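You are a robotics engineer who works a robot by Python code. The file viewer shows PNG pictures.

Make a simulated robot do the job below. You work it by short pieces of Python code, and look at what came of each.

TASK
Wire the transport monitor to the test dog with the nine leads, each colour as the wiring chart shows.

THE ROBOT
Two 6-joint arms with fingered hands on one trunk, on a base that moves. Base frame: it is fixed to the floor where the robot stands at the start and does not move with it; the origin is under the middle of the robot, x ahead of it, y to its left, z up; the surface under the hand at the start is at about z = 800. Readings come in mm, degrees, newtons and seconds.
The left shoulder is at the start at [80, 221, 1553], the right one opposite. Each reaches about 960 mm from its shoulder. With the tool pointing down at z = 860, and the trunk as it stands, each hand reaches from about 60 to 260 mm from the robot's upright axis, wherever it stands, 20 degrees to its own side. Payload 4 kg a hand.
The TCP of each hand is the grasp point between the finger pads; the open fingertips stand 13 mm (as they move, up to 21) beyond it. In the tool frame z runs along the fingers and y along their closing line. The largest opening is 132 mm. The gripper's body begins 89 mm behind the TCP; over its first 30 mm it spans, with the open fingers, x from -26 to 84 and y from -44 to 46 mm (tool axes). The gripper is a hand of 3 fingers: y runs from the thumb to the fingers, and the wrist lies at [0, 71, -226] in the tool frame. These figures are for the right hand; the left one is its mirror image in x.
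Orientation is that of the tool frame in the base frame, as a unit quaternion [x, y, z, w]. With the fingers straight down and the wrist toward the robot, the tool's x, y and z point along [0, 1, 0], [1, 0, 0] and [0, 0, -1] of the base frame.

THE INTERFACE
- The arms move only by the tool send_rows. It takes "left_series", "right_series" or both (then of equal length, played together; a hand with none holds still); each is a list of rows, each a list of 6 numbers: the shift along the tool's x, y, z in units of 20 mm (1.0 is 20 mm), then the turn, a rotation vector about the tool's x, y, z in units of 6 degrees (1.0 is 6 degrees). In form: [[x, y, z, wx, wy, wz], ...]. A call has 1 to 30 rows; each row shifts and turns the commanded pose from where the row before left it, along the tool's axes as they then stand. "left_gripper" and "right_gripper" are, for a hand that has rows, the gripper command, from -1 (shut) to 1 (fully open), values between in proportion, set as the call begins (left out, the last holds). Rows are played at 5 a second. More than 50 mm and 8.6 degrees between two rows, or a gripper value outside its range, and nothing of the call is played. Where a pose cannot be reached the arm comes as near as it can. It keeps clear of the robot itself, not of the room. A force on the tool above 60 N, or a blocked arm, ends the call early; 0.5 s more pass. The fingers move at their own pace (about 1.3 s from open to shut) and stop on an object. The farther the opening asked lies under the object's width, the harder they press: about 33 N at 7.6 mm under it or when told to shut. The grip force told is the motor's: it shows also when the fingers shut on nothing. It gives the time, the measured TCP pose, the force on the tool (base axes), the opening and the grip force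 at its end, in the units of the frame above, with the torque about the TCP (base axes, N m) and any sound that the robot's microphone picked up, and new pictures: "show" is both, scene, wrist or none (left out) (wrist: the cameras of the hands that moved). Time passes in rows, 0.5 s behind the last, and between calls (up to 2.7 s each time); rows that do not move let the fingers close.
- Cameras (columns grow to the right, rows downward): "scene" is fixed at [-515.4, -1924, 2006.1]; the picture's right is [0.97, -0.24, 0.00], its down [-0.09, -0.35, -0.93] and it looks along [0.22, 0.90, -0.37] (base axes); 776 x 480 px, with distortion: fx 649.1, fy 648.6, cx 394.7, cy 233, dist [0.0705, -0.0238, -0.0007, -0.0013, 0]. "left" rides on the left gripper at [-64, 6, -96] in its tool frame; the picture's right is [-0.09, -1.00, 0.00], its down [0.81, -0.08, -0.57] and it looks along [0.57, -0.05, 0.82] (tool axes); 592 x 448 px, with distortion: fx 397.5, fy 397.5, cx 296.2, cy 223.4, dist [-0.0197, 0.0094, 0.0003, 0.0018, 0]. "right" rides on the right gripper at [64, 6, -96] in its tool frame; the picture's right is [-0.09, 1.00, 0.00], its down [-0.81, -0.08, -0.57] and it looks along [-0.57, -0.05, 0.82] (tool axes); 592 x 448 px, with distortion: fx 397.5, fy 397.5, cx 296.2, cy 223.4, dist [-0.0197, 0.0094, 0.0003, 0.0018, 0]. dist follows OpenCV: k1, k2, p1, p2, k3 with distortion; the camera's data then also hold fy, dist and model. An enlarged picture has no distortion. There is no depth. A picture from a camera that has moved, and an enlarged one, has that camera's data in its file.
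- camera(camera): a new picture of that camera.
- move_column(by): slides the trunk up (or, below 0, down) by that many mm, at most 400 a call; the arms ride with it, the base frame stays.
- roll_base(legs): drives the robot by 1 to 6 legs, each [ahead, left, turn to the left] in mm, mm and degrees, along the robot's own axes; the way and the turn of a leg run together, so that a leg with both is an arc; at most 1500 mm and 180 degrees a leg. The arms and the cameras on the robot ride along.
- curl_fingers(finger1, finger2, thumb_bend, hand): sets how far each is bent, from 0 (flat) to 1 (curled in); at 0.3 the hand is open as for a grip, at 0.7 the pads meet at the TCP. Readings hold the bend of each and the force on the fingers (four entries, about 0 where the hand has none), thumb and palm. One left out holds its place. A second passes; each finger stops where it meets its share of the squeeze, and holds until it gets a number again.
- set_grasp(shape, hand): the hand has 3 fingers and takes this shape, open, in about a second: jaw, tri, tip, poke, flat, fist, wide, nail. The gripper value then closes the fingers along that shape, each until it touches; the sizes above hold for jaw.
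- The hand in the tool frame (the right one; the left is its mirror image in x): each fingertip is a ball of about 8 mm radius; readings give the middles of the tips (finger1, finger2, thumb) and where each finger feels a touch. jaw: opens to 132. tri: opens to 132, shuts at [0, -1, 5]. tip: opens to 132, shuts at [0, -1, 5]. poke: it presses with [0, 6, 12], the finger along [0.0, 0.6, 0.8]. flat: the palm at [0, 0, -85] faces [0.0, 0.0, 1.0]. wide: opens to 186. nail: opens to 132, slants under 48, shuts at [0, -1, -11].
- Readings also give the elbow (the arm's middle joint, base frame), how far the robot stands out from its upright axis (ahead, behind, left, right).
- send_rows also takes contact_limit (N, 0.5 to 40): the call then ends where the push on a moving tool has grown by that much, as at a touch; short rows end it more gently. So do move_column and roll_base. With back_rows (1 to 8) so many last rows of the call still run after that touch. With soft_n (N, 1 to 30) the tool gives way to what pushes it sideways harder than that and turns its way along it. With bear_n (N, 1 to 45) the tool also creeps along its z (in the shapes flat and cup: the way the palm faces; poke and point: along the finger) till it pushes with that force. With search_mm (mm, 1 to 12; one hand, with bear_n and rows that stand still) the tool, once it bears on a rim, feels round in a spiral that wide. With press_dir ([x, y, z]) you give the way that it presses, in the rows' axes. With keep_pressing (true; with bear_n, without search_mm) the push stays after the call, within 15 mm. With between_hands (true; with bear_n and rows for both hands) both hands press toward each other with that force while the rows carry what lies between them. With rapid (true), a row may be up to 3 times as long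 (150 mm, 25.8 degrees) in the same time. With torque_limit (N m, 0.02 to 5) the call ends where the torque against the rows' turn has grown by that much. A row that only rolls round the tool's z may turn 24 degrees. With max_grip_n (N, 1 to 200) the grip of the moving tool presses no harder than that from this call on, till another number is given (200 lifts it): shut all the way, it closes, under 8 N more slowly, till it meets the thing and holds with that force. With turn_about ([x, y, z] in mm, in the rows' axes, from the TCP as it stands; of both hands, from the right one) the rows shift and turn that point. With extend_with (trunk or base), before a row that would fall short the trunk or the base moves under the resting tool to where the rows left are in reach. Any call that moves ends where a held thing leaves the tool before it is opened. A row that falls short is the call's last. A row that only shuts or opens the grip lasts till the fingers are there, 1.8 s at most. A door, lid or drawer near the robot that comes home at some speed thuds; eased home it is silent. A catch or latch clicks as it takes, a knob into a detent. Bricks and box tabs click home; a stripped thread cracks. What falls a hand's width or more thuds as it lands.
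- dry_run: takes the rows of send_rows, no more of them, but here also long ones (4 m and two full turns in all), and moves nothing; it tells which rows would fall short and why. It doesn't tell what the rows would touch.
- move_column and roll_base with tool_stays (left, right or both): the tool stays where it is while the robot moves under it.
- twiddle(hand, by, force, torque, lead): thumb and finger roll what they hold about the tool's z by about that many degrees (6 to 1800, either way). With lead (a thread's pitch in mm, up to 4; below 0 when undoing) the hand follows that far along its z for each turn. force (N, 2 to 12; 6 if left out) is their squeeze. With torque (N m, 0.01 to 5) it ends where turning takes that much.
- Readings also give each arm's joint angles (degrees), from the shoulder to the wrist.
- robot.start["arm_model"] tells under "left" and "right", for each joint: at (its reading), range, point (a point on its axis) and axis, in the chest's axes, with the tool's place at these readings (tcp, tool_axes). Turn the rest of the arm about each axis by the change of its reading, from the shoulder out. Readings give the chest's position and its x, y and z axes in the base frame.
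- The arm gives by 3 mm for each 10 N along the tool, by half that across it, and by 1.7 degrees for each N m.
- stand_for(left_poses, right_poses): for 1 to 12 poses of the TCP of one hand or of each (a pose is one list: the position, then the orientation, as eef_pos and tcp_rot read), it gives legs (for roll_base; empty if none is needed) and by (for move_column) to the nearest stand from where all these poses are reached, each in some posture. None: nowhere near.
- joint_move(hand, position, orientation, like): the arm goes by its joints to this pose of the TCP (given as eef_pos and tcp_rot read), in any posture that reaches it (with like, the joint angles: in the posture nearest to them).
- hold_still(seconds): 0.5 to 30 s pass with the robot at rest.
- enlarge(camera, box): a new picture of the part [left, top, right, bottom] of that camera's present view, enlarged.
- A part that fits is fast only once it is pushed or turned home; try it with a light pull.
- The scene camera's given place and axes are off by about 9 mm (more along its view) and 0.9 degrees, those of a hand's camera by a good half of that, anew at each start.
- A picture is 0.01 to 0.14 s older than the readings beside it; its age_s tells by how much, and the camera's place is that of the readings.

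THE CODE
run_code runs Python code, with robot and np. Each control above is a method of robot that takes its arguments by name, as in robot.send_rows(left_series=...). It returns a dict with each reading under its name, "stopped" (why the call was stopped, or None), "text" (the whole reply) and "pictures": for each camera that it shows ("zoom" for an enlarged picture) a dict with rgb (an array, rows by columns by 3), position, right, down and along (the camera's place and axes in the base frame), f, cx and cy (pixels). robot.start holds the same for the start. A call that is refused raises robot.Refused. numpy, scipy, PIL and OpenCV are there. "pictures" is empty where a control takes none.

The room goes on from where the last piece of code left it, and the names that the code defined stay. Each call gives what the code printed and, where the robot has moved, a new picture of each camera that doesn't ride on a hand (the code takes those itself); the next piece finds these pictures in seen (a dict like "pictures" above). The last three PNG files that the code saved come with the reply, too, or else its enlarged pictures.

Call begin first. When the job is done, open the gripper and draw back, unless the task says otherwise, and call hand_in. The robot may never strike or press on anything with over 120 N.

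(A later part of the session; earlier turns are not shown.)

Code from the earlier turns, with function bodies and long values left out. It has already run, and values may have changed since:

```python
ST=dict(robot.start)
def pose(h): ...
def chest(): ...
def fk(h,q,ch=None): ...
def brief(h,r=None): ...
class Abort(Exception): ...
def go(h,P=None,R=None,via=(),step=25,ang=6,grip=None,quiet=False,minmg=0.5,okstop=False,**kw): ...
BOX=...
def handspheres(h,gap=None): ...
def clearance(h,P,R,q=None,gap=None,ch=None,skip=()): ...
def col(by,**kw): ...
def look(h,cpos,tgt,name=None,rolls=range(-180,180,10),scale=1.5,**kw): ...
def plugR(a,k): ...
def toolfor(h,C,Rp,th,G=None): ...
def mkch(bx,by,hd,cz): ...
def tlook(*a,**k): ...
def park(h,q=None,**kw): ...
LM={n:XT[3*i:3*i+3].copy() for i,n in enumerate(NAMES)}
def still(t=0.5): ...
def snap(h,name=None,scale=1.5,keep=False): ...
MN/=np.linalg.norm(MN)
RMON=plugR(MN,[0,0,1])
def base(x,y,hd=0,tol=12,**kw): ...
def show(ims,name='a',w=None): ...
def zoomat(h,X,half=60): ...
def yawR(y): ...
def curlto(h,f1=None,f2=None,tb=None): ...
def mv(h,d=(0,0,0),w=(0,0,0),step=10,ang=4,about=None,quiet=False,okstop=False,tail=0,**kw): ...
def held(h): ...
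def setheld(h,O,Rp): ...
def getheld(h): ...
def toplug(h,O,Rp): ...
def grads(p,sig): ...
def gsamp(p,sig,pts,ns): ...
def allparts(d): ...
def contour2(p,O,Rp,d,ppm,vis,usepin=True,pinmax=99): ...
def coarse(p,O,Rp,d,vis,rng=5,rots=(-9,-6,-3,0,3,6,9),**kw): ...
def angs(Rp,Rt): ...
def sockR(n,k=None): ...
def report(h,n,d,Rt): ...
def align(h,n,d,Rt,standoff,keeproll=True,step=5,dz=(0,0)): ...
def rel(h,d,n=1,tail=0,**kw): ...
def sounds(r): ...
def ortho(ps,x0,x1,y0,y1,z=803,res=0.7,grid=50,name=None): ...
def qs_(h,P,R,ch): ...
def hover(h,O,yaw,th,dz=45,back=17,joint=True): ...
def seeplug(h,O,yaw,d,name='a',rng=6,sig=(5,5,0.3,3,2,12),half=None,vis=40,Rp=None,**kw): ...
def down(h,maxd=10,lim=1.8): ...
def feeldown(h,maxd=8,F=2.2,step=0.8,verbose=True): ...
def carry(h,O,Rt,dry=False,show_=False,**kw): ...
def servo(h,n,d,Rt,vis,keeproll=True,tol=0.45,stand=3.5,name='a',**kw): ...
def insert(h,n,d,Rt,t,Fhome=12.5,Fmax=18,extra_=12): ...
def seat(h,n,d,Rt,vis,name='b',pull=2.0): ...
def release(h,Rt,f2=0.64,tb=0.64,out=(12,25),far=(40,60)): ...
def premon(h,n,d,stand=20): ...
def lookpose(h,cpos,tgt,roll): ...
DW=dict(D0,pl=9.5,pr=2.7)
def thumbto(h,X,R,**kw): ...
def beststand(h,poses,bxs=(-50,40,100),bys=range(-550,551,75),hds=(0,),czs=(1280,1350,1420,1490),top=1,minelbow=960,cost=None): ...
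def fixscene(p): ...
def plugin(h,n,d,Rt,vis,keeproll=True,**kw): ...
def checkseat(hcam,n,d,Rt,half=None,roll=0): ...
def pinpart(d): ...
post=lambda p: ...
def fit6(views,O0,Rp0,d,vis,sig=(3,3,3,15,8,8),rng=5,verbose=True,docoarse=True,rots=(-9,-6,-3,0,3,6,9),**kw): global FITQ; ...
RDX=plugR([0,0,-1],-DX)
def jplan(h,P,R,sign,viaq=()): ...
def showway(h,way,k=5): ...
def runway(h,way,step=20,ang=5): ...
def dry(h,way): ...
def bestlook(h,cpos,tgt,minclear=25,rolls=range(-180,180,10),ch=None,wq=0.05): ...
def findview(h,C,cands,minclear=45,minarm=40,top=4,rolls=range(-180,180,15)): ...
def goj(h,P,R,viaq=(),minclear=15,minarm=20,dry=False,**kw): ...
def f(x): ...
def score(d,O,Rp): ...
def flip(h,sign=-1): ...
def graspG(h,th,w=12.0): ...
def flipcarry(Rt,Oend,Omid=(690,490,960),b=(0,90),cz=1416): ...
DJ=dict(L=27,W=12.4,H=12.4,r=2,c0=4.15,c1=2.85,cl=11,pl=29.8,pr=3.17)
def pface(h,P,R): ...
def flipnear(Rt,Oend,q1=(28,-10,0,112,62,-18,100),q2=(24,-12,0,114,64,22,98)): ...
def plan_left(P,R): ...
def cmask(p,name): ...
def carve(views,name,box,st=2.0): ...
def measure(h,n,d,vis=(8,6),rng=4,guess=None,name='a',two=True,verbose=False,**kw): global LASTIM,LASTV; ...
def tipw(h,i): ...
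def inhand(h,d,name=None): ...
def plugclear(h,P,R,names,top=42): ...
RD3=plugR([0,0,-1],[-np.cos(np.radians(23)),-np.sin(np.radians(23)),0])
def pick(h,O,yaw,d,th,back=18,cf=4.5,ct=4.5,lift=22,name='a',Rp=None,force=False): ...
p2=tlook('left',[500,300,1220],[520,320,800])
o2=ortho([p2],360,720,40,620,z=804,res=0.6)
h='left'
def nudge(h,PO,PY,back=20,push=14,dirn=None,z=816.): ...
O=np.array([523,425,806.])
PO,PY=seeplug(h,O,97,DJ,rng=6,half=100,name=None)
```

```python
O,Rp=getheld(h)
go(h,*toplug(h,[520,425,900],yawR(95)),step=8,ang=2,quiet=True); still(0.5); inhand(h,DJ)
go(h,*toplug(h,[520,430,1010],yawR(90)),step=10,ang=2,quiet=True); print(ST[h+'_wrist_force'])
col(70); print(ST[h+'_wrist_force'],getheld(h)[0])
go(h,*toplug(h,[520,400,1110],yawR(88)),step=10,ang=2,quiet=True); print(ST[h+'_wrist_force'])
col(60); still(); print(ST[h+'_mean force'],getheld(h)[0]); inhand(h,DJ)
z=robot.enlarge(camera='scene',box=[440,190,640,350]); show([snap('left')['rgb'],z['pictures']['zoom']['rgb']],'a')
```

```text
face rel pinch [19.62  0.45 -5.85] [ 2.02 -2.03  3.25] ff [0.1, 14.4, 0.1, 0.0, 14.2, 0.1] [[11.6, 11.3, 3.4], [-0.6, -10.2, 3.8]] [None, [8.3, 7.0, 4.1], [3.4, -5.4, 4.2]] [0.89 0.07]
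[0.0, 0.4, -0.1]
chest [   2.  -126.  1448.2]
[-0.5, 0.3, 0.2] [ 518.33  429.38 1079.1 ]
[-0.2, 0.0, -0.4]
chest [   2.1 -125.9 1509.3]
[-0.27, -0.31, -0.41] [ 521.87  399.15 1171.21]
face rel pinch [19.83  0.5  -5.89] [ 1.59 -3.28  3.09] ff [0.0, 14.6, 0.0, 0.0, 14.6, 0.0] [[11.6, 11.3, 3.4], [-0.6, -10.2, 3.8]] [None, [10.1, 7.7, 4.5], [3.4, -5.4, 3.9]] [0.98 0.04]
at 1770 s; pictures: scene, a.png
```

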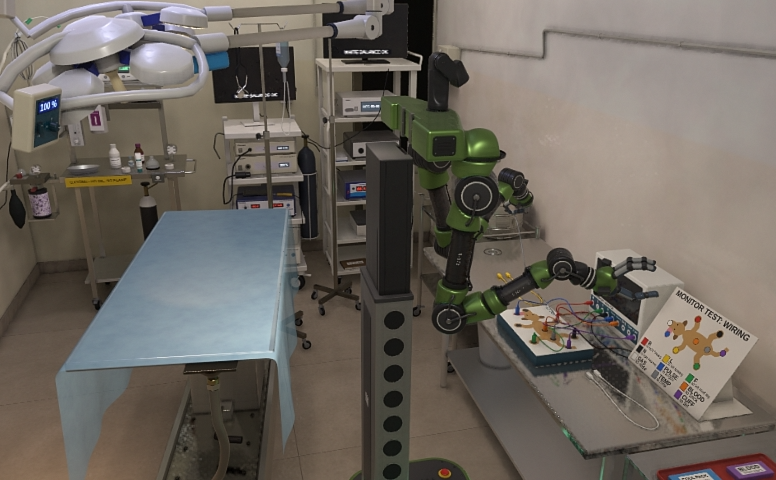

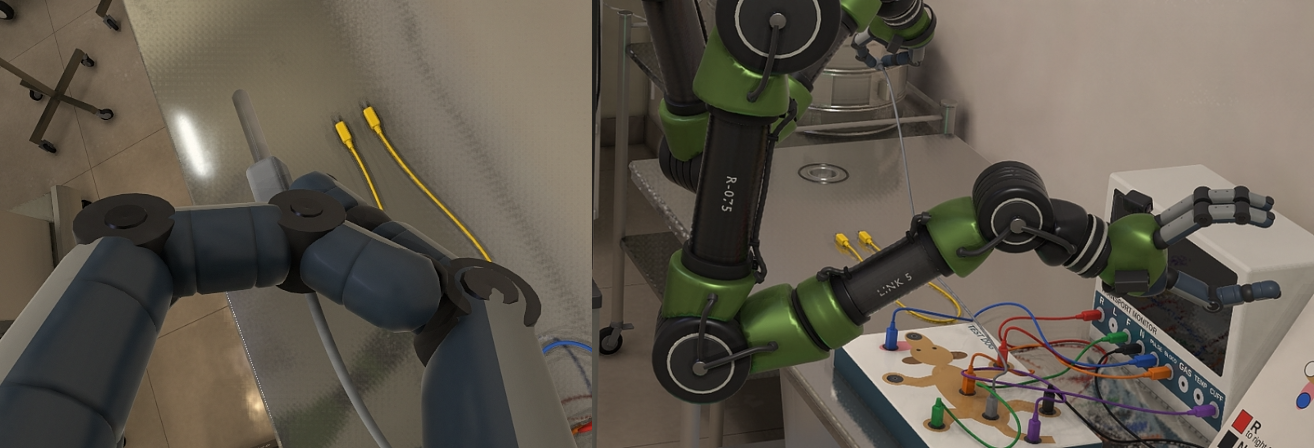

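```python
way=[toplug(h,[630,300,1130],yawR(55)),toplug(h,[690,150,1080],yawR(25))]
go(h,*way[-1],via=way[:-1],step=10,ang=2.5,quiet=True); brief(h)
col(1353-chest()[0][2],tool_stays=h); base(30,-170,tool_stays=h)
way=[toplug(h,[705,20,1030],yawR(10)),toplug(h,[705,-86,985],yawR(0))]
go(h,*way[-1],via=way[:-1],step=10,ang=2.5,quiet=True); brief(h); inhand(h,DJ)
C=LM['TEMP']-MN*30
p=look('right',[635,-375,1050],C,rolls=range(10,35,5))
show([p['rgb'],snap('left')['rgb']],'a')
```

```text
left p [ 671.9  138.2 1090.9] z [ 0.7   0.25 -0.67] x [-0.71  0.21 -0.67] F [0.0, 0.2, 0.4] gap 36.1 gf 14.3 q [  7  11   0 105  29 -83  66] stop: None
chest [   3.1 -125.9 1358.4]
base [29.2, -171.2, -0.3] chest [  33.2 -169.5 1358.6]
left p [684.8 -89.1 996.6] z [ 0.74 -0.07 -0.67] x [-0.56  0.49 -0.66] F [0.2, 0.1, -0.4] gap 36.1 gf 14.5 q [ -8  15   0 110  34 -95  64] stop: None
face rel pinch [20.21  0.35 -6.19] [ 2.13 -3.32  2.53] ff [0.0, 14.8, 0.0, 0.0, 14.7, 0.0] [[11.6, 11.3, 3.4], [-0.6, -10.2, 3.8]] [None, [8.9, 6.2, 4.1], [3.4, -5.1, 4.3]] [0.99 0.04]
roll 20 P [ 678.17 -286.69  989.3 ]
goj right [  8.   3.   0.  95. 104. -64.  51.] clear (71.0, 'chart2', 0) arm 116.0 z 983.0 1123.0
at 1794 s; pictures: scene, a.png
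```

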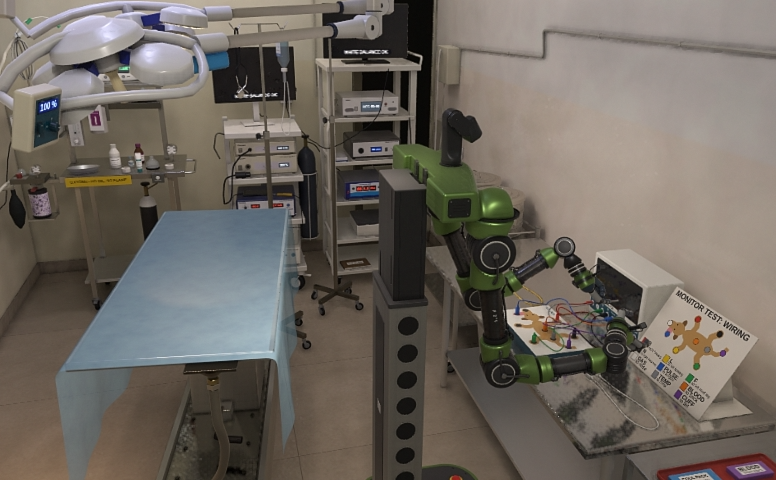

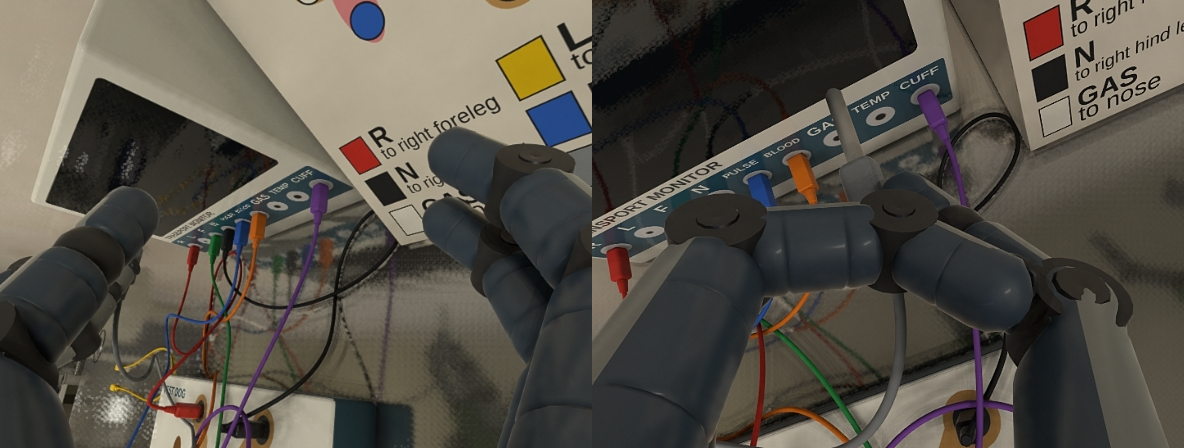

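```python
O=LM['TEMP']-MN*(DJ['pl']+16)
go(h,*toplug(h,O,RMON),via=[toplug(h,O-MN*20+[0,0,60],RMON)],step=10,ang=2.5,quiet=True); brief(h)
measure('left','TEMP',DJ,vis=(8,4),rng=6,name='b'); t,an=report('left','TEMP',DJ,RMON)
if FITQ[0]>0.8: t=servo('left','TEMP',DJ,RMON,(8,4),keeproll=True,name='a'); print(ST['left_mean force'],ST['left_finger forces'])
```

```text
left p [733.  -92.3 862.6] z [ 0.74 -0.06 -0.67] x [-0.56  0.49 -0.67] F [0.9, 0.2, -0.2] gap 36.1 gf 14.6 q [ -8  16   0  86  35 -75  50] stop: None
 left loc [ 0.  -0.2 -0.5] right loc [-0.4  0.5  0.2] fit [0.89 0.06]
tip rel TEMP (axial,lat,up) [-13.96  -2.4    0.46] roll,pitch,yaw [ 2.01 -0.6  -1.25]
 left loc [-0.1 -0.2  0.7] right loc [-0.4  0.5  0.2] fit [0.84 0.06]
tip rel TEMP (axial,lat,up) [-3.78  0.83 -1.35] roll,pitch,yaw [0.74 0.24 0.28]
 left loc [-0.3  1.1 -0.4] right loc [-0.4  0.4  0.2] fit [0.9  0.06]
tip rel TEMP (axial,lat,up) [-2.96  0.07  1.13] roll,pitch,yaw [ 0.59 -0.24 -0.13]
 left loc [ 0.1  0.3 -0.9] right loc [-0.4  0.4  0.2] fit [0.87 0.05]
tip rel TEMP (axial,lat,up) [-2.99  0.09  0.16] roll,pitch,yaw [ 0.94  0.05 -0.1 ]
[0.12, 0.25, -0.56] [0.0, 14.8, 0.0, 0.0, 14.8, 0.0]
at 1802 s; pictures: scene, b.png, a.png
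```

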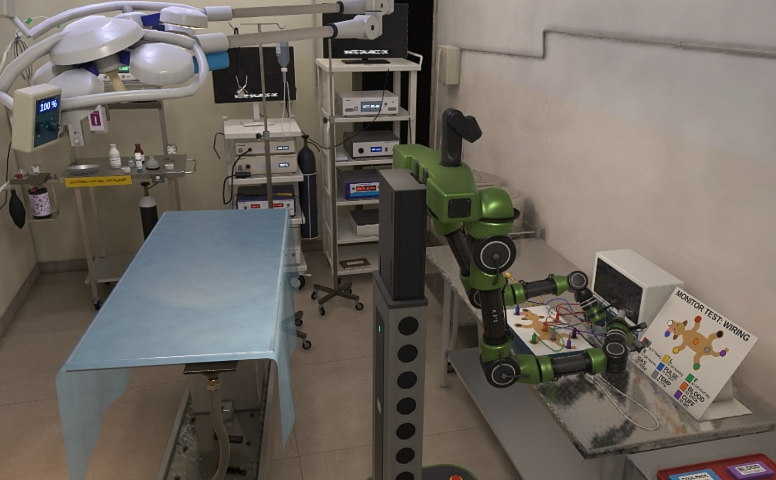

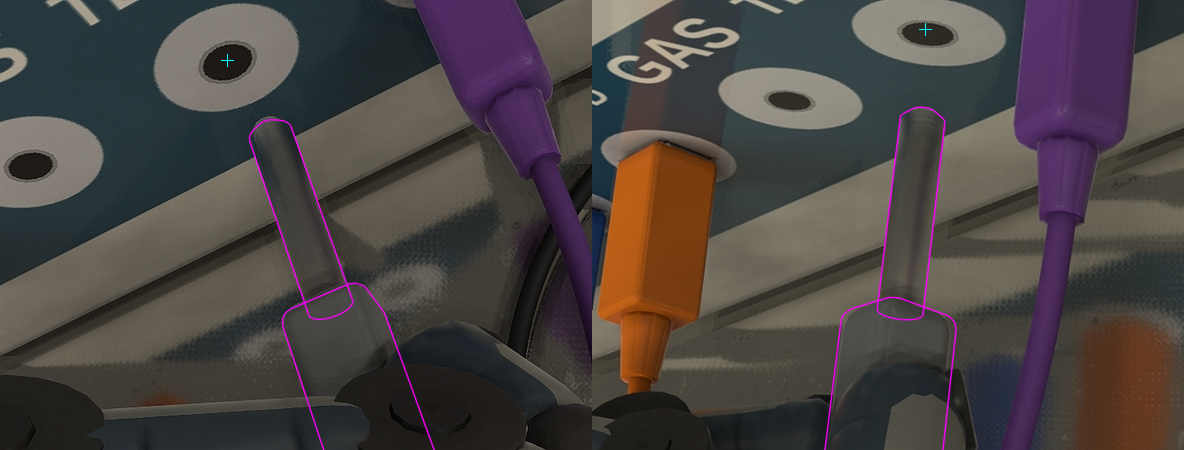

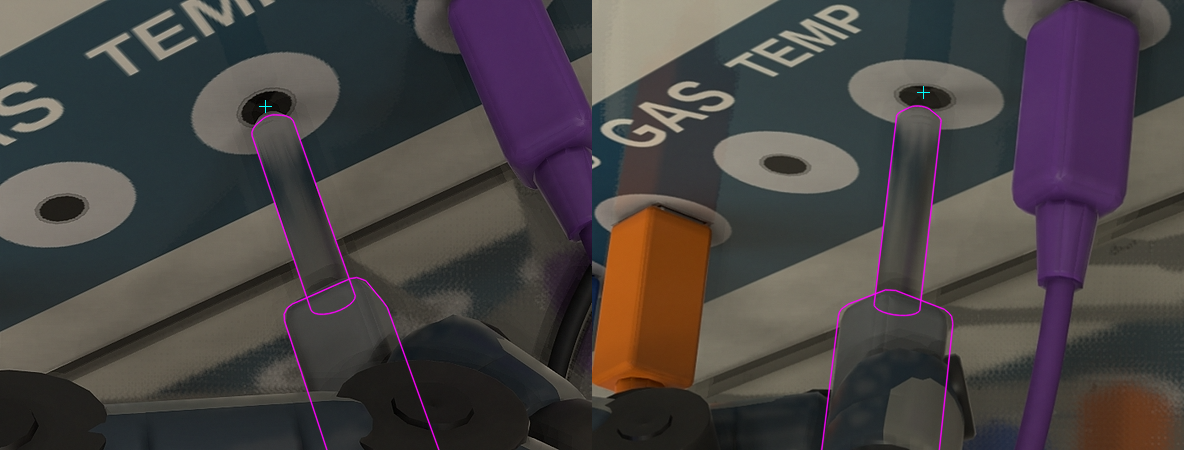

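```python
insert('left','TEMP',DJ,RMON,t); g=seat('left','TEMP',DJ,RMON,(8,4),name='a'); print(ST['left_finger forces'])
```

```text
0.0:-0.1 1.5:-0.2 3.0:-0.2 4.5:0.0 6.0:0.5 7.5:0.0 9.0:0.5 10.5:1.3 12.0:2.6 13.5:3.5 15.0:2.7 16.5:3.0 18.0:3.1 19.5:5.4 21.0:7.6 22.5:8.9(2,1) 24.0:11.2(2,0) 25.5:13.1(2,-0) 27.0:13.8(3,-0) 28.5:9.1 30.0:8.7 31.5:9.0 33.0:9.5['heard: snap'] 34.5:9.6 36.0:11.9(2,0) 37.5:14.8(3,0) snapped True
pull -6.2 -4.1 -3.7 -1.3 1.2 3.4
 left loc [0. 0. 0.] right loc [0. 0. 0.] fit [0.86 0.08]
face rel socket [-1.39 -0.3  -0.2 ] [ 3.1  -1.36 -1.27]
[0.1, 14.6, 0.1, 0.0, 14.0, 0.1]
at 1829 s; pictures: scene, a.png
```

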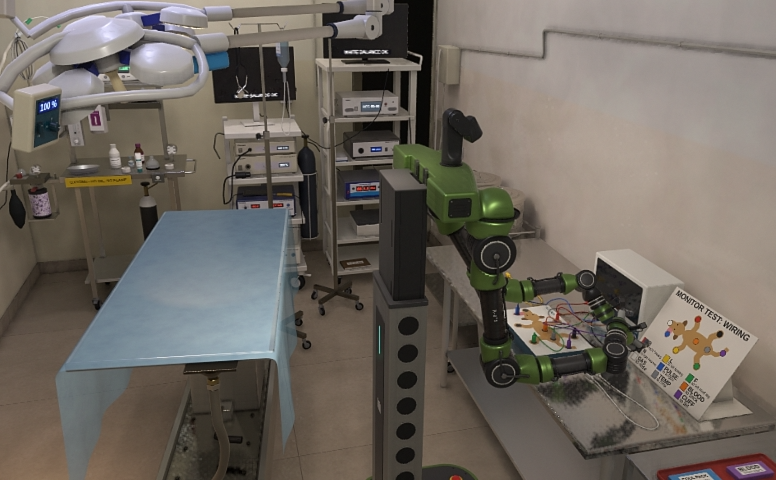

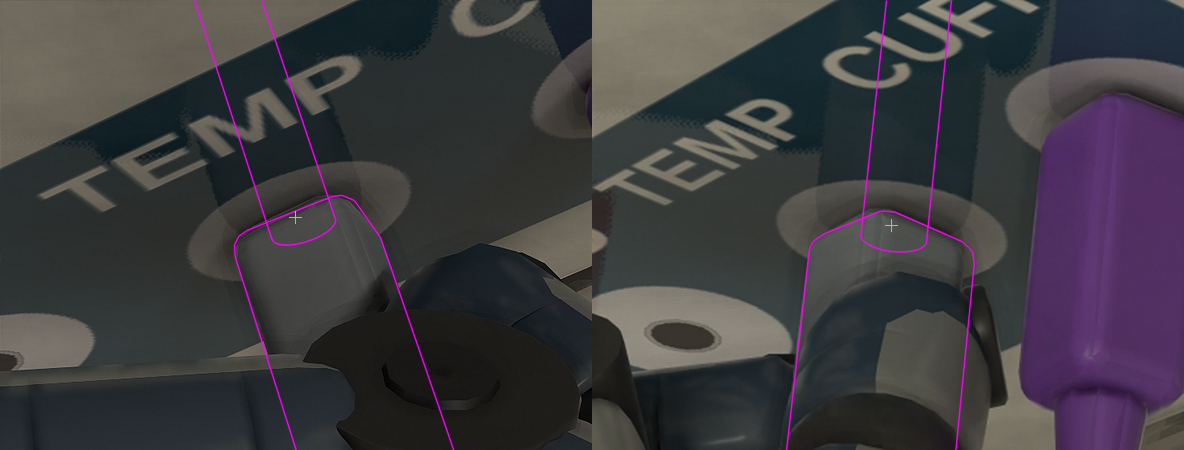

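```python
release('left',RMON,f2=0.65,tb=0.665,out=(12,25),far=(40,90))
a,b=checkseat('right','TEMP',DJ,RMON); show([a,b],'a')
mv('right',[-30,-20,50]); park('right')
mv('left',[-20,0,50]); curlto('left',0.3,0.3,0.3)
col(1416-chest()[0][2]); base(20,-100)
p1=tlook('left',[560,30,1230],[590,30,830])
o1=ortho([p1],380,830,-250,300,z=846,res=0.7)
p3=tlook('left',[470,200,1160],[540,100,850])
show([p1['rgb'],p3['rgb']],'c'); show([o1],'b')
```

```text
released F [-0.81, 4.12, 1.25] [0.0, 0.1, 0.0, 0.0, 7.5, 0.0]
F [-1.0, 0.3, -0.1] []
F [-0.2, 0.2, 0.0] []
TEMP face rel socket [-0.8  -0.08 -0.22] [-13.     1.14   2.01]
right p [ 645.4 -306.1 1037.8] z [ 0.82  0.5  -0.27] x [ 0.54 -0.57  0.62] F [0.1, 0.1, -0.9] gap 84.1 gf 0.0 q [ 12  -1   0 109 100 -65  62] stop: None
   err [-3.2  0.4 -0.9] 0.0
goj right [ 20. -14.   0. 140.   0. -62.  20.] clear (122.6, 'chart2', 0) arm 141.0 z 1024.0 1137.0
left p [ 703.9  -91.  1028.1] z [ 0.74 -0.05 -0.67] x [-0.58  0.48 -0.66] F [0.2, 0.2, 0.2] gap 36.9 gf 0.2 q [ -8  20   0 109  33 -97  68] stop: None
   err [ 1.  -1.9 -1.7] 0.0
bend [0.3, 0.3, 0.28] tips [[-12.0, 73.6, 6.3], [12.1, 74.5, 6.6], [0.3, -75.0, 4.0]]
chest [  33.4 -169.7 1416.3]
base [22.0, -95.5, -0.3] chest [  24.7  -99.7 1416.2]
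roll 0 P [ 570.64   30.   1114.96]
goj left [  -3.    8.    0.  133.   39. -101.   96.] clear (104.9, 'monitor', 0) arm 300.0 z 1089.0 1116.0
roll -10 P [ 496.22  165.66 1052.85]
goj left [ 32. -12.   0. 133.  70. -95.  73.] clear (171.3, 'dog', 0) arm 270.0 z 1054.0 1105.0
at 1853 s; pictures: scene, a.png, c.png, b.png
```

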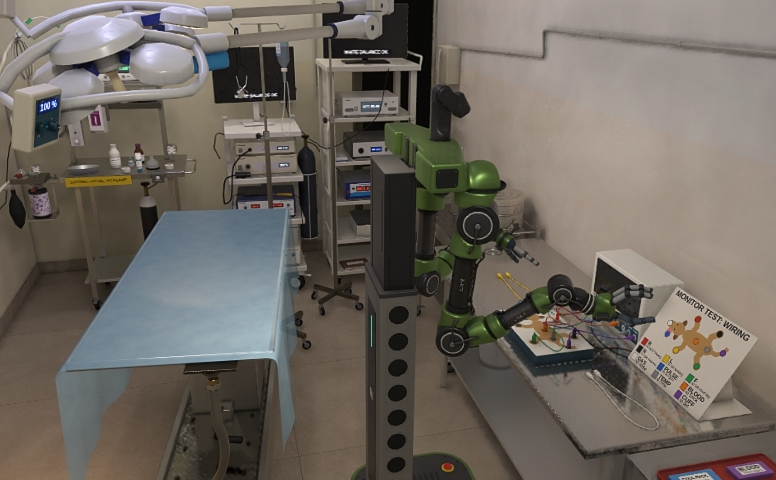

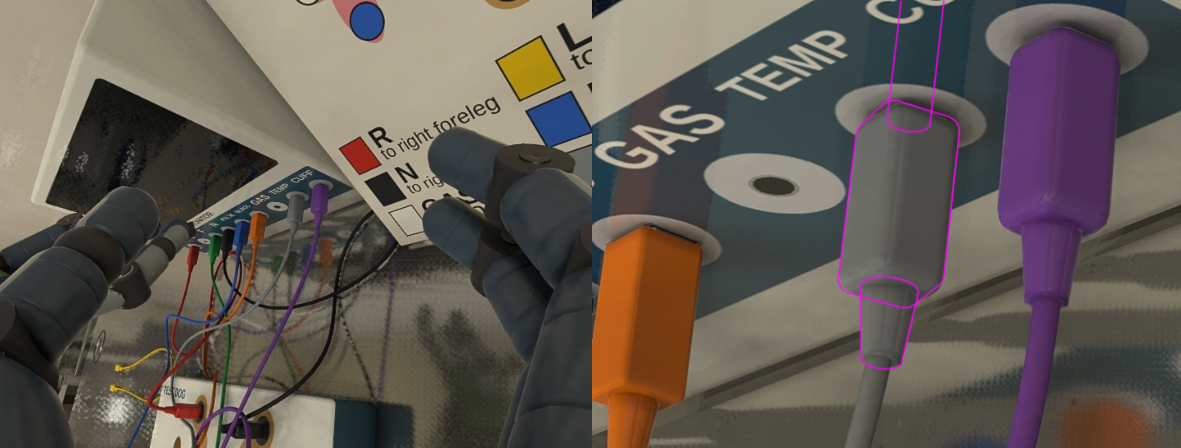

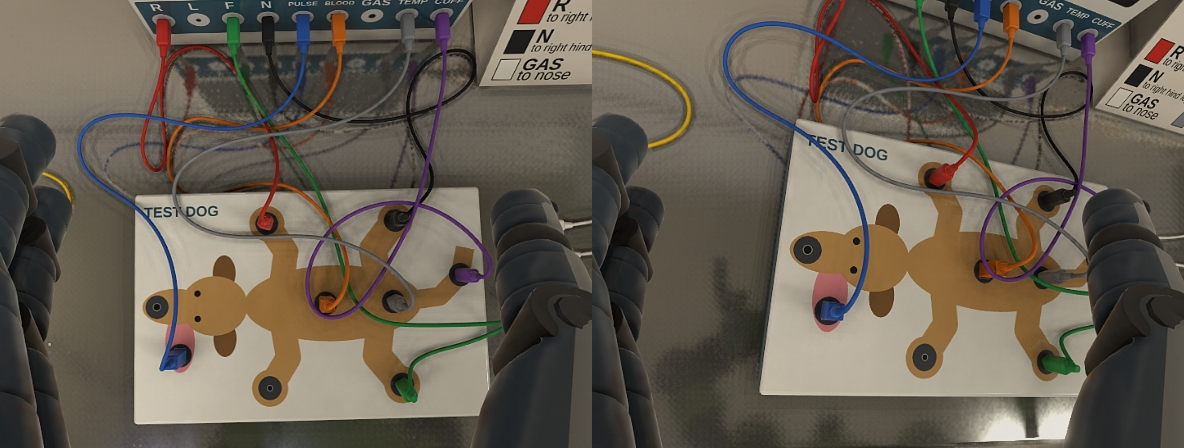

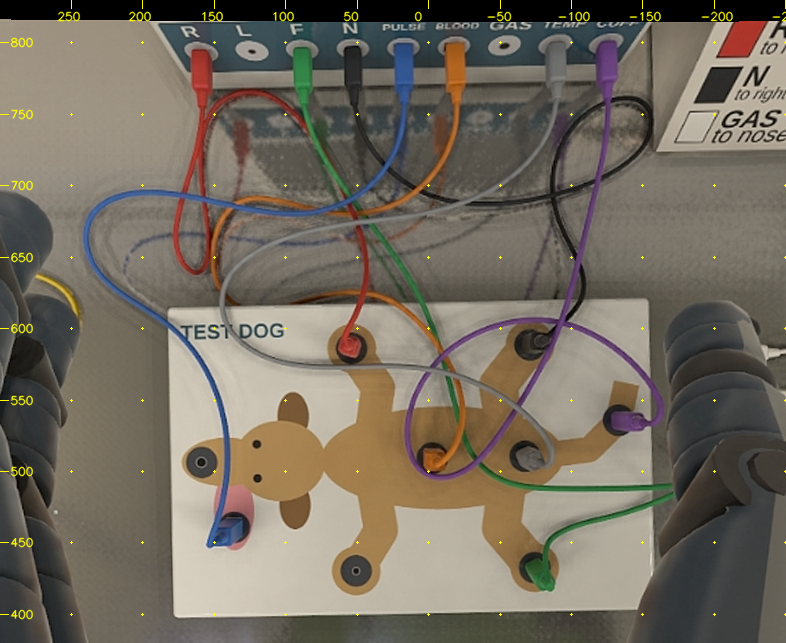

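```python
def spheres2(h):
    s=1 if h=='right' else -1
    L=handspheres(h,12).copy()
    keep=[i for i in range(len(L)) if not (i<9 and i!=2 and np.sign(L[i,0])==s)]
    L=L[keep]
    return np.vstack([L,[(12*s,33,-62,13),(12*s,24,-30,12),(12*s,10,-26,10),(12*s,-4,-25,11),(12*s,-22,-43,9)]])
def plugclear(h,P,R,names,top=42):
    L=spheres2(h); Cn=P+L[:,:3]@R.T; out={}
    for n in names:
        a=LM[n]; zc=np.clip(Cn[:,2],a[2],a[2]+top); d=np.linalg.norm(Cn-np.c_[np.full(len(Cn),a[0]),np.full(len(Cn),a[1]),zc],axis=1)-L[:,3]-8
        out[n]=(round(float(d.min())),L[d.argmin(),:3].astype(int).tolist())
    return out
def Raz(az): return plugR([0,0,-1],np.array([-np.cos(np.radians(az)),np.sin(np.radians(az)),0]))
for hh in ('left','right'):
    for az in (-90,-70,-55,-40,-25,-10,10,30,45,60,75,90):
        Rt=Raz(az); P,R=toolfor(hh,LM['nose']+[0,0,19]+Rt[:,2]*4,Rt,40)
        poses=[(P,R),(P+[0,0,70],R)]
        bs=beststand(hh,poses,bxs=(-40,20,80),bys=range(-300,701,100),czs=(1416,),top=40)
        bs=[b for b in bs if (b[5][0][5]>0)==(hh=='left') or True]; bs.sort(key=lambda b:-b[0])
        print(hh,az,plugclear(hh,P,R,['tongue','LF']),bs[0] if bs else None)
```

```text
left -90 {'tongue': (-1, [0, -38, -35]), 'LF': (23, [-64, 6, -106])} None
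left -70 {'tongue': (-5, [-12, -22, -43]), 'LF': (-7, [-64, 6, -106])} (12, 80, -300, 0, 1416, [[8, -6, 0, 98, -68, -99, -51], [8, -6, 0, 110, -70, -103, -62]])
left -55 {'tongue': (-3, [-12, -4, -25]), 'LF': (10, [-64, 6, -106])} (28, 80, -300, 0, 1416, [[12, -13, 0, 105, -67, -82, -58], [12, -13, 0, 116, -66, -87, -69]])
left -40 {'tongue': (-3, [-12, 10, -26]), 'LF': (35, [0, 22, -105])} (42, -40, -300, 0, 1416, [[12, -2, 0, 94, -65, -68, -65], [12, -1, 0, 105, -61, -73, -76]])
left -25 {'tongue': (-10, [-12, 24, -30]), 'LF': (44, [0, 22, -105])} (38, -40, -300, 0, 1416, [[19, -6, 0, 98, -58, -49, -77], [19, -6, 0, 109, -50, -56, -89]])
left -10 {'tongue': (-15, [-12, 24, -30]), 'LF': (53, [13, 36, -62])} (34, -40, 0, 0, 1416, [[-26, -8, 0, 100, -66, -76, -61], [-26, -7, 0, 111, -64, -81, -72]])
left 10 {'tongue': (-15, [13, 38, -35]), 'LF': (67, [13, 38, -35])} (36, -40, 100, 0, 1416, [[-34, -8, 0, 100, -64, -64, -67], [-34, -7, 0, 111, -60, -70, -78]])
left 30 {'tongue': (-7, [13, 38, -35]), 'LF': (81, [13, 38, -35])} (49, -40, 300, 0, 1416, [[-49, 6, 0, 84, -63, -59, -68], [-49, 6, 0, 96, -58, -65, -79]])
left 45 {'tongue': (6, [13, 38, -35]), 'LF': (93, [13, 38, -35])} (44, 20, 500, 0, 1416, [[-63, 25, 0, 59, -68, -56, -60], [-63, 23, 0, 73, -61, -61, -73]])
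left 60 {'tongue': (14, [13, 26, -15]), 'LF': (105, [13, 26, -15])} (35, 80, 500, 0, 1416, [[-64, 15, 0, 73, -60, -45, -73], [-64, 15, 0, 85, -52, -52, -86]])
left 75 {'tongue': (22, [13, 26, -15]), 'LF': (109, [12, 14, 5])} (31, -40, -200, 0, 1416, [[40, 14, 0, 74, 68, -77, 130], [40, 14, 0, 86, 66, -82, 141]])
left 90 {'tongue': (26, [12, 14, 5]), 'LF': (113, [12, 14, 5])} (29, -40, -100, 0, 1416, [[29, 13, 0, 75, 68, -81, 129], [29, 13, 0, 87, 66, -86, 140]])
right -90 {'tongue': (-1, [-13, 38, -35]), 'LF': (49, [12, 33, -62])} (30, -40, 400, 0, 1416, [[26, 12, 0, 78, 67, -79, 131], [26, 11, 0, 90, 66, -84, 142]])
right -70 {'tongue': (-19, [-13, 38, -35]), 'LF': (35, [0, 22, -105])} (32, -40, 600, 0, 1416, [[47, 21, 0, 64, 68, -78, 127], [47, 20, 0, 78, 66, -83, 138]])
right -55 {'tongue': (-7, [-13, 38, -35]), 'LF': (10, [64, 6, -106])} (40, 80, -200, 0, 1416, [[-67, 20, 0, 65, -65, -51, -66], [-67, 19, 0, 79, -57, -57, -79]])
right -40 {'tongue': (-17, [12, 24, -30]), 'LF': (-7, [64, 6, -106])} (46, 20, -100, 0, 1416, [[-61, 14, 0, 75, -65, -60, -64], [-61, 13, 0, 87, -60, -65, -76]])
right -25 {'tongue': (-7, [12, 24, -30]), 'LF': (13, [64, 6, -106])} (43, -40, 0, 0, 1416, [[-52, 11, 0, 78, -66, -66, -62], [-52, 11, 0, 90, -62, -72, -74]])
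right -10 {'tongue': (-3, [12, -4, -25]), 'LF': (44, [64, 6, -106])} (38, -40, 200, 0, 1416, [[-37, -6, 0, 98, -65, -67, -65], [-37, -5, 0, 109, -61, -72, -76]])
right 10 {'tongue': (-6, [12, -22, -43]), 'LF': (72, [0, -38, -35])} (32, -40, 400, 0, 1416, [[-13, -12, 0, 104, -64, -64, -67], [-13, -12, 0, 115, -59, -69, -78]])
right 30 {'tongue': (0, [0, -38, -35]), 'LF': (76, [0, -38, -35])} (38, -40, 600, 0, 1416, [[13, -6, 0, 98, -62, -58, -70], [13, -5, 0, 109, -57, -64, -82]])
right 45 {'tongue': (0, [0, -38, -35]), 'LF': (83, [0, -38, -35])} (46, -40, 700, 0, 1416, [[22, 4, 0, 88, -64, -64, -66], [22, 4, 0, 99, -60, -69, -77]])
right 60 {'tongue': (6, [0, -38, -35]), 'LF': (92, [0, -38, -35])} (34, 80, 700, 0, 1416, [[23, -8, 0, 100, -66, -76, -61], [23, -7, 0, 111, -64, -81, -72]])
right 75 {'tongue': (12, [0, -26, -15]), 'LF': (103, [0, -38, -35])} (18, 80, 700, 0, 1416, [[20, -1, 0, 93, -68, -93, -54], [20, -1, 0, 104, -69, -97, -64]])
right 90 {'tongue': (20, [0, -26, -15]), 'LF': (110, [0, -14, 4])} (3, 80, 700, 0, 1416, [[19, 7, 0, 84, -67, -108, -46], [19, 7, 0, 96, -71, -112, -58]])
at 1853 s; pictures: none, as the robot has not moved
```

```python
h='left'
O=np.array([592,-242,806.]); Rp=yawR(92)
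poses=[toolfor('left',O-17*Rp[:,0]+[0,0,dz],Rp,42) for dz in (4,60)]
r=beststand('left',poses,bxs=(-30,0),bys=range(-560,-399,40),czs=(1353,1400),top=20)
for t in r: print(t)
print(BOX)
ch=mkch(-30,-540,0,1353); qr=np.array(ST['right_joint angles'],float); P,R,_=fk('right',qr,ch); print(P,clearance('right',P,R,qr,ch=ch))
```

```text
(21, 0, -560, 0, 1353, [[-8, 13, 0, 83, -29, -65, 151], [-8, 13, 0, 91, -28, -73, 146]])
(21, -30, -560, 0, 1353, [[-8, 18, 0, 76, -30, -63, 151], [-8, 18, 0, 85, -28, -72, 147]])
(17, 0, -560, 0, 1400, [[-8, 13, 0, 74, -32, -58, 155], [-8, 13, 0, 84, -29, -67, 150]])
(17, 0, -520, 0, 1353, [[-13, 14, 0, 81, -32, -67, 155], [-13, 14, 0, 90, -30, -75, 151]])
(16, -30, -520, 0, 1353, [[-12, 19, 0, 74, -32, -65, 156], [-12, 19, 0, 83, -30, -73, 151]])
(16, -30, -560, 0, 1400, [[-8, 18, 0, 67, -32, -56, 156], [-8, 17, 0, 78, -29, -65, 151]])
(12, 0, -480, 0, 1353, [[-18, 16, 0, 79, -34, -69, 160], [-18, 16, 0, 88, -32, -77, 155]])
(12, 0, -520, 0, 1400, [[-13, 15, 0, 72, -34, -61, 160], [-13, 14, 0, 83, -31, -69, 155]])
(12, -30, -480, 0, 1353, [[-17, 20, 0, 72, -34, -67, 160], [-17, 21, 0, 81, -32, -75, 155]])
(11, -30, -520, 0, 1400, [[-12, 20, 0, 65, -34, -58, 161], [-12, 19, 0, 76, -32, -67, 155]])
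(8, 0, -440, 0, 1353, [[-22, 18, 0, 76, -36, -71, 164], [-22, 18, 0, 85, -34, -79, 159]])
(7, -30, -440, 0, 1353, [[-21, 23, 0, 68, -36, -68, 165], [-21, 23, 0, 78, -34, -76, 159]])
(7, 0, -480, 0, 1400, [[-18, 16, 0, 70, -36, -63, 165], [-18, 16, 0, 80, -34, -71, 159]])
(6, -30, -480, 0, 1400, [[-17, 22, 0, 62, -36, -60, 166], [-17, 20, 0, 73, -34, -68, 160]])
(3, 0, -400, 0, 1353, [[-26, 21, 0, 72, -37, -73, 169], [-26, 21, 0, 81, -36, -80, 163]])
(3, -30, -400, 0, 1353, [[-25, 26, 0, 64, -37, -70, 169], [-25, 25, 0, 74, -36, -77, 163]])
(2, 0, -440, 0, 1400, [[-22, 19, 0, 66, -38, -64, 170], [-22, 18, 0, 77, -35, -72, 164]])
(1, -30, -440, 0, 1400, [[-21, 24, 0, 58, -38, -61, 171], [-21, 23, 0, 70, -35, -70, 164]])
{'table': ([370, -570, 700], [1010, 1000, 800]), 'dog': ([403, -158, 800], [623, 200, 846]), 'monitor': ([792, -150, 800], [990, 190, 1030]), 'wall': ([1040, -2000, 0], [1200, 2000, 3000]), 'chart1': ([738, -545, 800], [900, -172, 860]), 'chart2': ([770, -545, 860], [900, -172, 930]), 'chart3': ([805, -545, 930], [900, -172, 1000]), 'chart4': ([835, -545, 1000], [900, -172, 1070]), 'trolley': ([430, -1100, 0], [1000, -590, 900])}
[ 490.48 -956.7  1134.54] (166.9, 'trolley', 13)
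at 1853 s; pictures: none, as the robot has not moved
```

```python
mv(h,[0,0,50]); base(-20,-530)
p=tlook('left',[560,-330,1180],[590,-350,800])
o=ortho([p],460,740,-570,-150,z=805,res=0.5,grid=20); show([p['rgb']],'a'); show([o],'b')
```

```text
left p [ 496.5  167.1 1103.8] z [ 0.72 -0.15 -0.67] x [-0.69 -0.22 -0.69] F [0.3, -0.5, 0.0] gap 134.2 gf 0.0 q [ 33  -7   0 139  71 -99  84] stop: None
   err [ 0.2 -1.3  0.3] 0.16
base [-19.5, -528.4, -0.6] chest [ -18.1 -525.5 1416. ]
roll 0 P [ 571.08 -336.05 1065.16]
goj left [  8.   8.   0. 121.  47. -97.  83.] clear (210.6, 'dog', 0) arm 287.0 z 1066.0 1096.0
at 1860 s; pictures: scene, a.png, b.png
```

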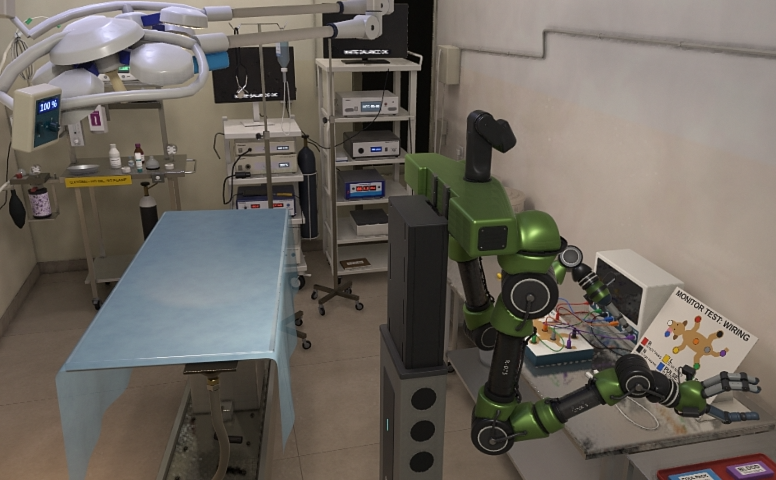

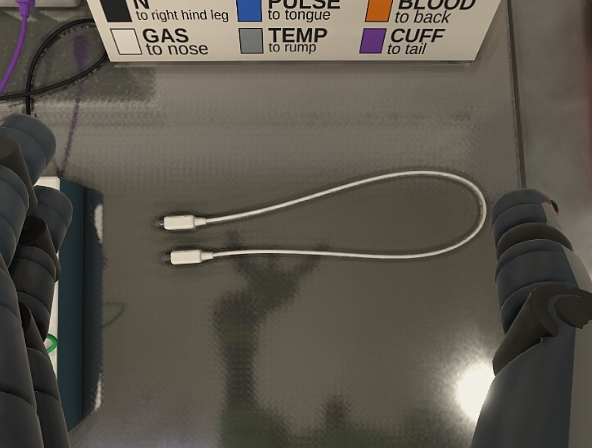

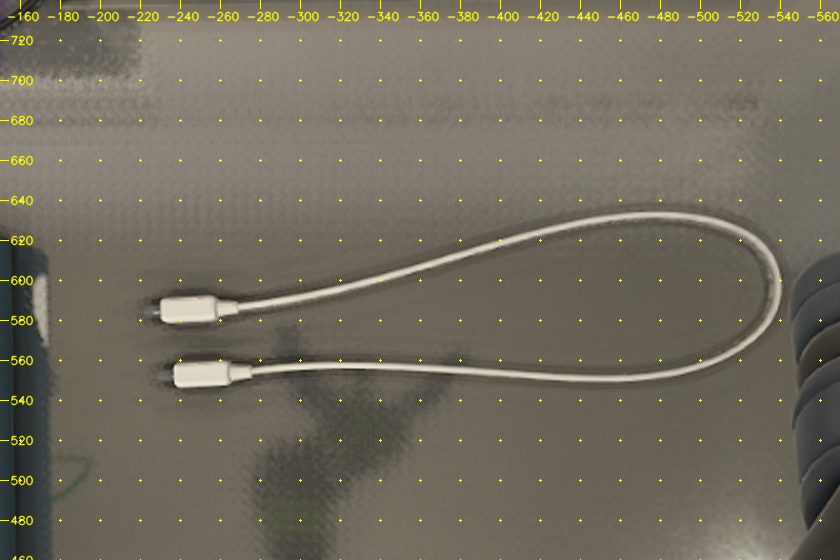

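```python
col(1353-chest()[0][2]); curlto(h,0.45,0.58,0.58)
O=np.array([585.5,-230,806.])
hover(h,O,91,42,dz=50)
PO,PY=seeplug(h,O,91,DW,rng=6,half=90,name='a'); print(FITQ)
PO_m,PY_m=seeplug(h,[553,-237,806],93,DW,rng=6,half=90,name=None); print(FITQ)
```

```text
chest [ -18.  -529.6 1351.7]
bend [0.45, 0.56, 0.57] tips [[-11.1, 50.2, 6.2], [11.6, 29.2, 6.2], [-0.2, -31.1, 4.2]]
goj left [ -9.  16.   0.  87. -29. -72. 148.] clear (36.7, 'table', 2) arm 303.0 z 862.0 987.0
fit6 [-2.68  0.06  0.64 -1.6  -0.14  1.78] coarse [(0.7, [0.3, 2.4], -3)] pts [(219, 226)] med 0.04
plug at [ 585.49 -232.68  806.64] yaw 92.8 roll,pitch [-1.6  -0.12]
(0.9690265486725663, 0.039656228024803536)
fit6 [-2.48  0.02  0.73  0.98  0.71  0.25] coarse [(0.77, [0.3, 2.4], 0)] pts [(222, 229)] med 0.04
plug at [ 553.11 -239.47  806.73] yaw 93.3 roll,pitch [0.98 0.71]
(0.9694323144104804, 0.04010129832054729)
at 1869 s; pictures: scene, a.png
```

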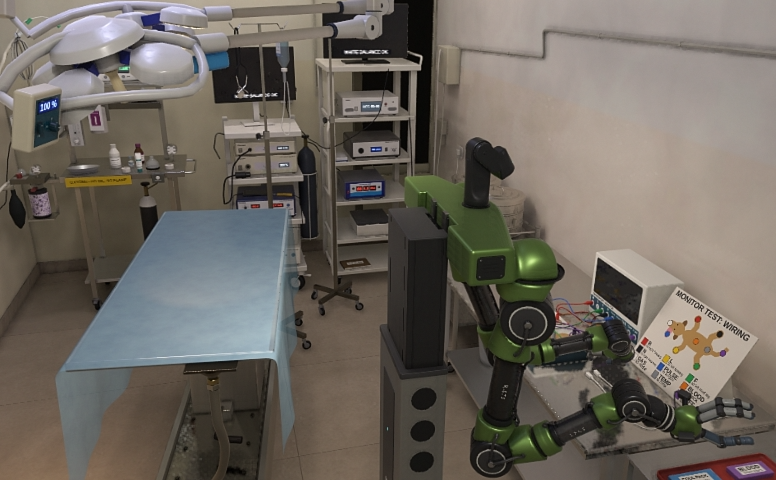

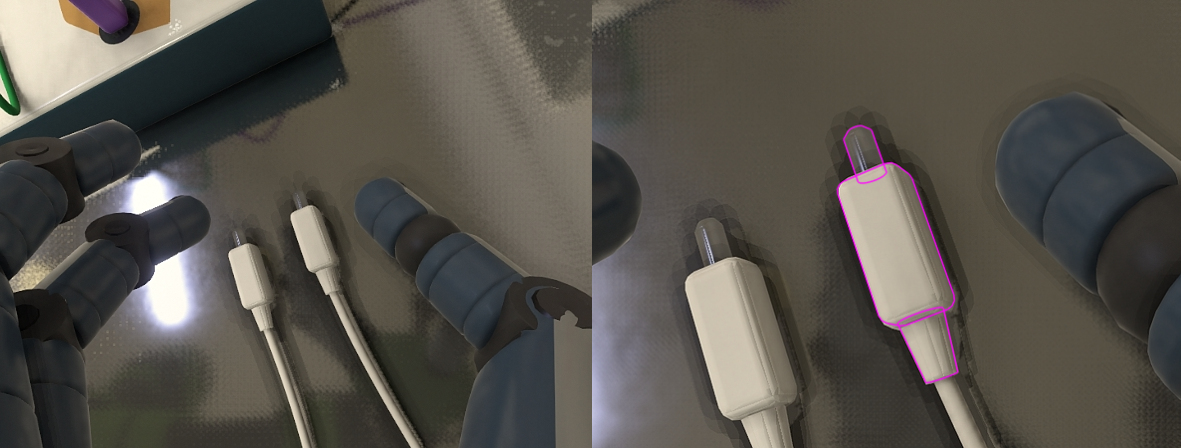

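```python
DW2=dict(DW,W=12.3,H=12.3,L=26.8)
PO,PY=seeplug(h,PO*[1,1,0]+[0,0,806.1],92.8,DW2,rng=3,half=90,name=None); print(FITQ)
pick(h,PO,PY,DW2,42,cf=3.2,ct=5.0)
```

```text
fit6 [ 0.1   0.09  0.28  1.3  -0.96 -0.15] coarse [(0.79, [-0.2, -0.2], 0)] pts [(218, 227)] med 0.04
plug at [ 585.4  -232.58  806.38] yaw 92.6 roll,pitch [ 1.3  -0.96]
(0.960352422907489, 0.040865635776219184)
bend [1.0, 0.65, 0.66] tips [[-11.8, -21.8, -43.9], [12.0, 16.7, 5.6], [0.4, -16.2, 4.1]]
feel 1 Fz 6.18 tips z [815.04 811.61] ff [0.0, 0.1, 0.0, 0.1, 6.0, 0.0] [None, None, [6.0, -16.3, 14.8]]
closed [[12.4, 12.0, 4.5], [0.0, -8.7, 4.0]] 14.1 [0.0, 0.0, 0.8]
face rel pinch [18.93  1.24 -4.76] [ 1.81 -1.57  3.64] ff [0.1, 14.8, 0.1, 0.0, 14.5, 0.0] [[12.4, 12.0, 4.5], [0.0, -8.7, 4.0]] [None, [8.3, 8.7, 3.8], [3.4, -3.8, 4.3]] [0.99 0.04]
face rel pinch [18.92  1.24 -4.76] [ 1.99 -1.6   3.59] ff [0.0, 14.7, 0.0, 0.0, 14.7, 0.0] [[12.4, 12.0, 4.5], [0.0, -8.7, 4.0]] [None, [8.9, 8.2, 4.9], [3.5, -4.2, 4.1]] [0.99 0.04]
at 1885 s; pictures: scene, a.png
```

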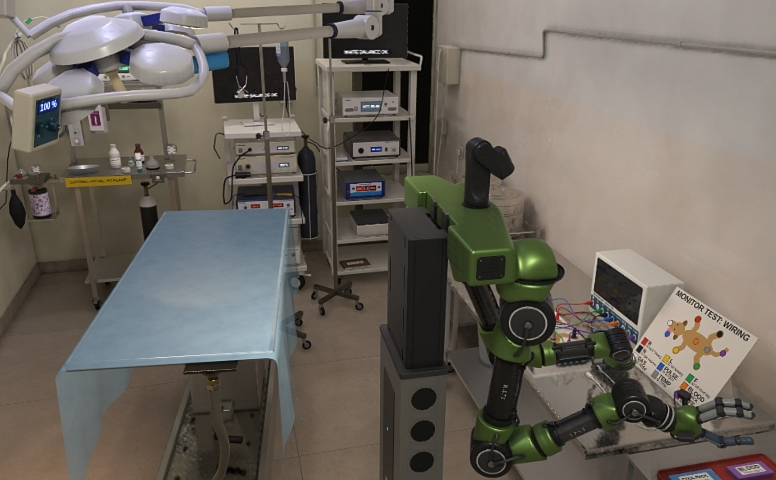

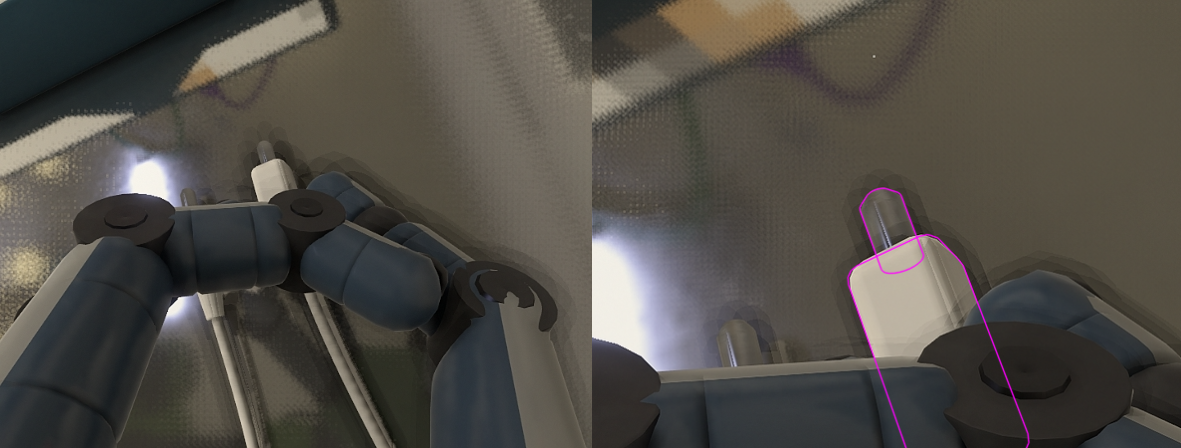

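```python
go(h,*toplug(h,[595,-240,880],yawR(88)),step=8,ang=2,quiet=True); still(.5); inhand(h,DW2)
go(h,*toplug(h,[630,-235,965],yawR(58)),step=10,ang=2.5,quiet=True)
base(0,-300,tool_stays=h)
go(h,*toplug(h,[690,-140,985],yawR(25)),step=10,ang=2.5,quiet=True)
base(30,-140,tool_stays=h)
go(h,*toplug(h,[725,-51,975],yawR(0)),step=10,ang=2.5,quiet=True); brief(h); inhand(h,DW2)
C=LM['GAS']-MN*20
p=look('right',[650,-335,1055],C,rolls=range(10,35,5))
show([p['rgb'],snap('left')['rgb']],'a')
```

```text
face rel pinch [19.22  1.36 -5.12] [ 1.74 -2.27  3.57] ff [0.1, 14.7, 0.1, 0.0, 14.7, 0.1] [[12.4, 12.0, 4.5], [0.0, -8.7, 4.0]] [None, [8.7, 8.7, 4.9], [2.1, -4.0, 4.4]] [0.99 0.03]
base [1.5, -291.0, -0.5] chest [   0.6 -290.2 1353.3]
base [28.3, -137.9, -0.5] chest [  30.  -142.  1352.1]
left p [706.9 -54.2 987.5] z [ 0.72 -0.07 -0.69] x [-0.57  0.5  -0.65] F [-0.4, 0.2, -0.1] gap 36.2 gf 15.4 q [ -6  19   0 105  34 -95  62] stop: None
face rel pinch [19.41  1.09 -5.01] [ 2.36 -2.92  2.87] ff [0.1, 15.7, 0.0, 0.1, 15.6, 0.0] [[12.4, 12.0, 4.5], [0.0, -8.7, 4.0]] [None, [9.2, 6.6, 5.1], [2.9, -3.7, 4.0]] [0.95 0.04]
roll 20 P [ 691.74 -247.47  992.19]
goj right [  5.   6.   0.  94. 101. -61.  55.] clear (60.9, 'chart2', 0) arm 118.0 z 988.0 1119.0
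at 1912 s; pictures: scene, a.png
```

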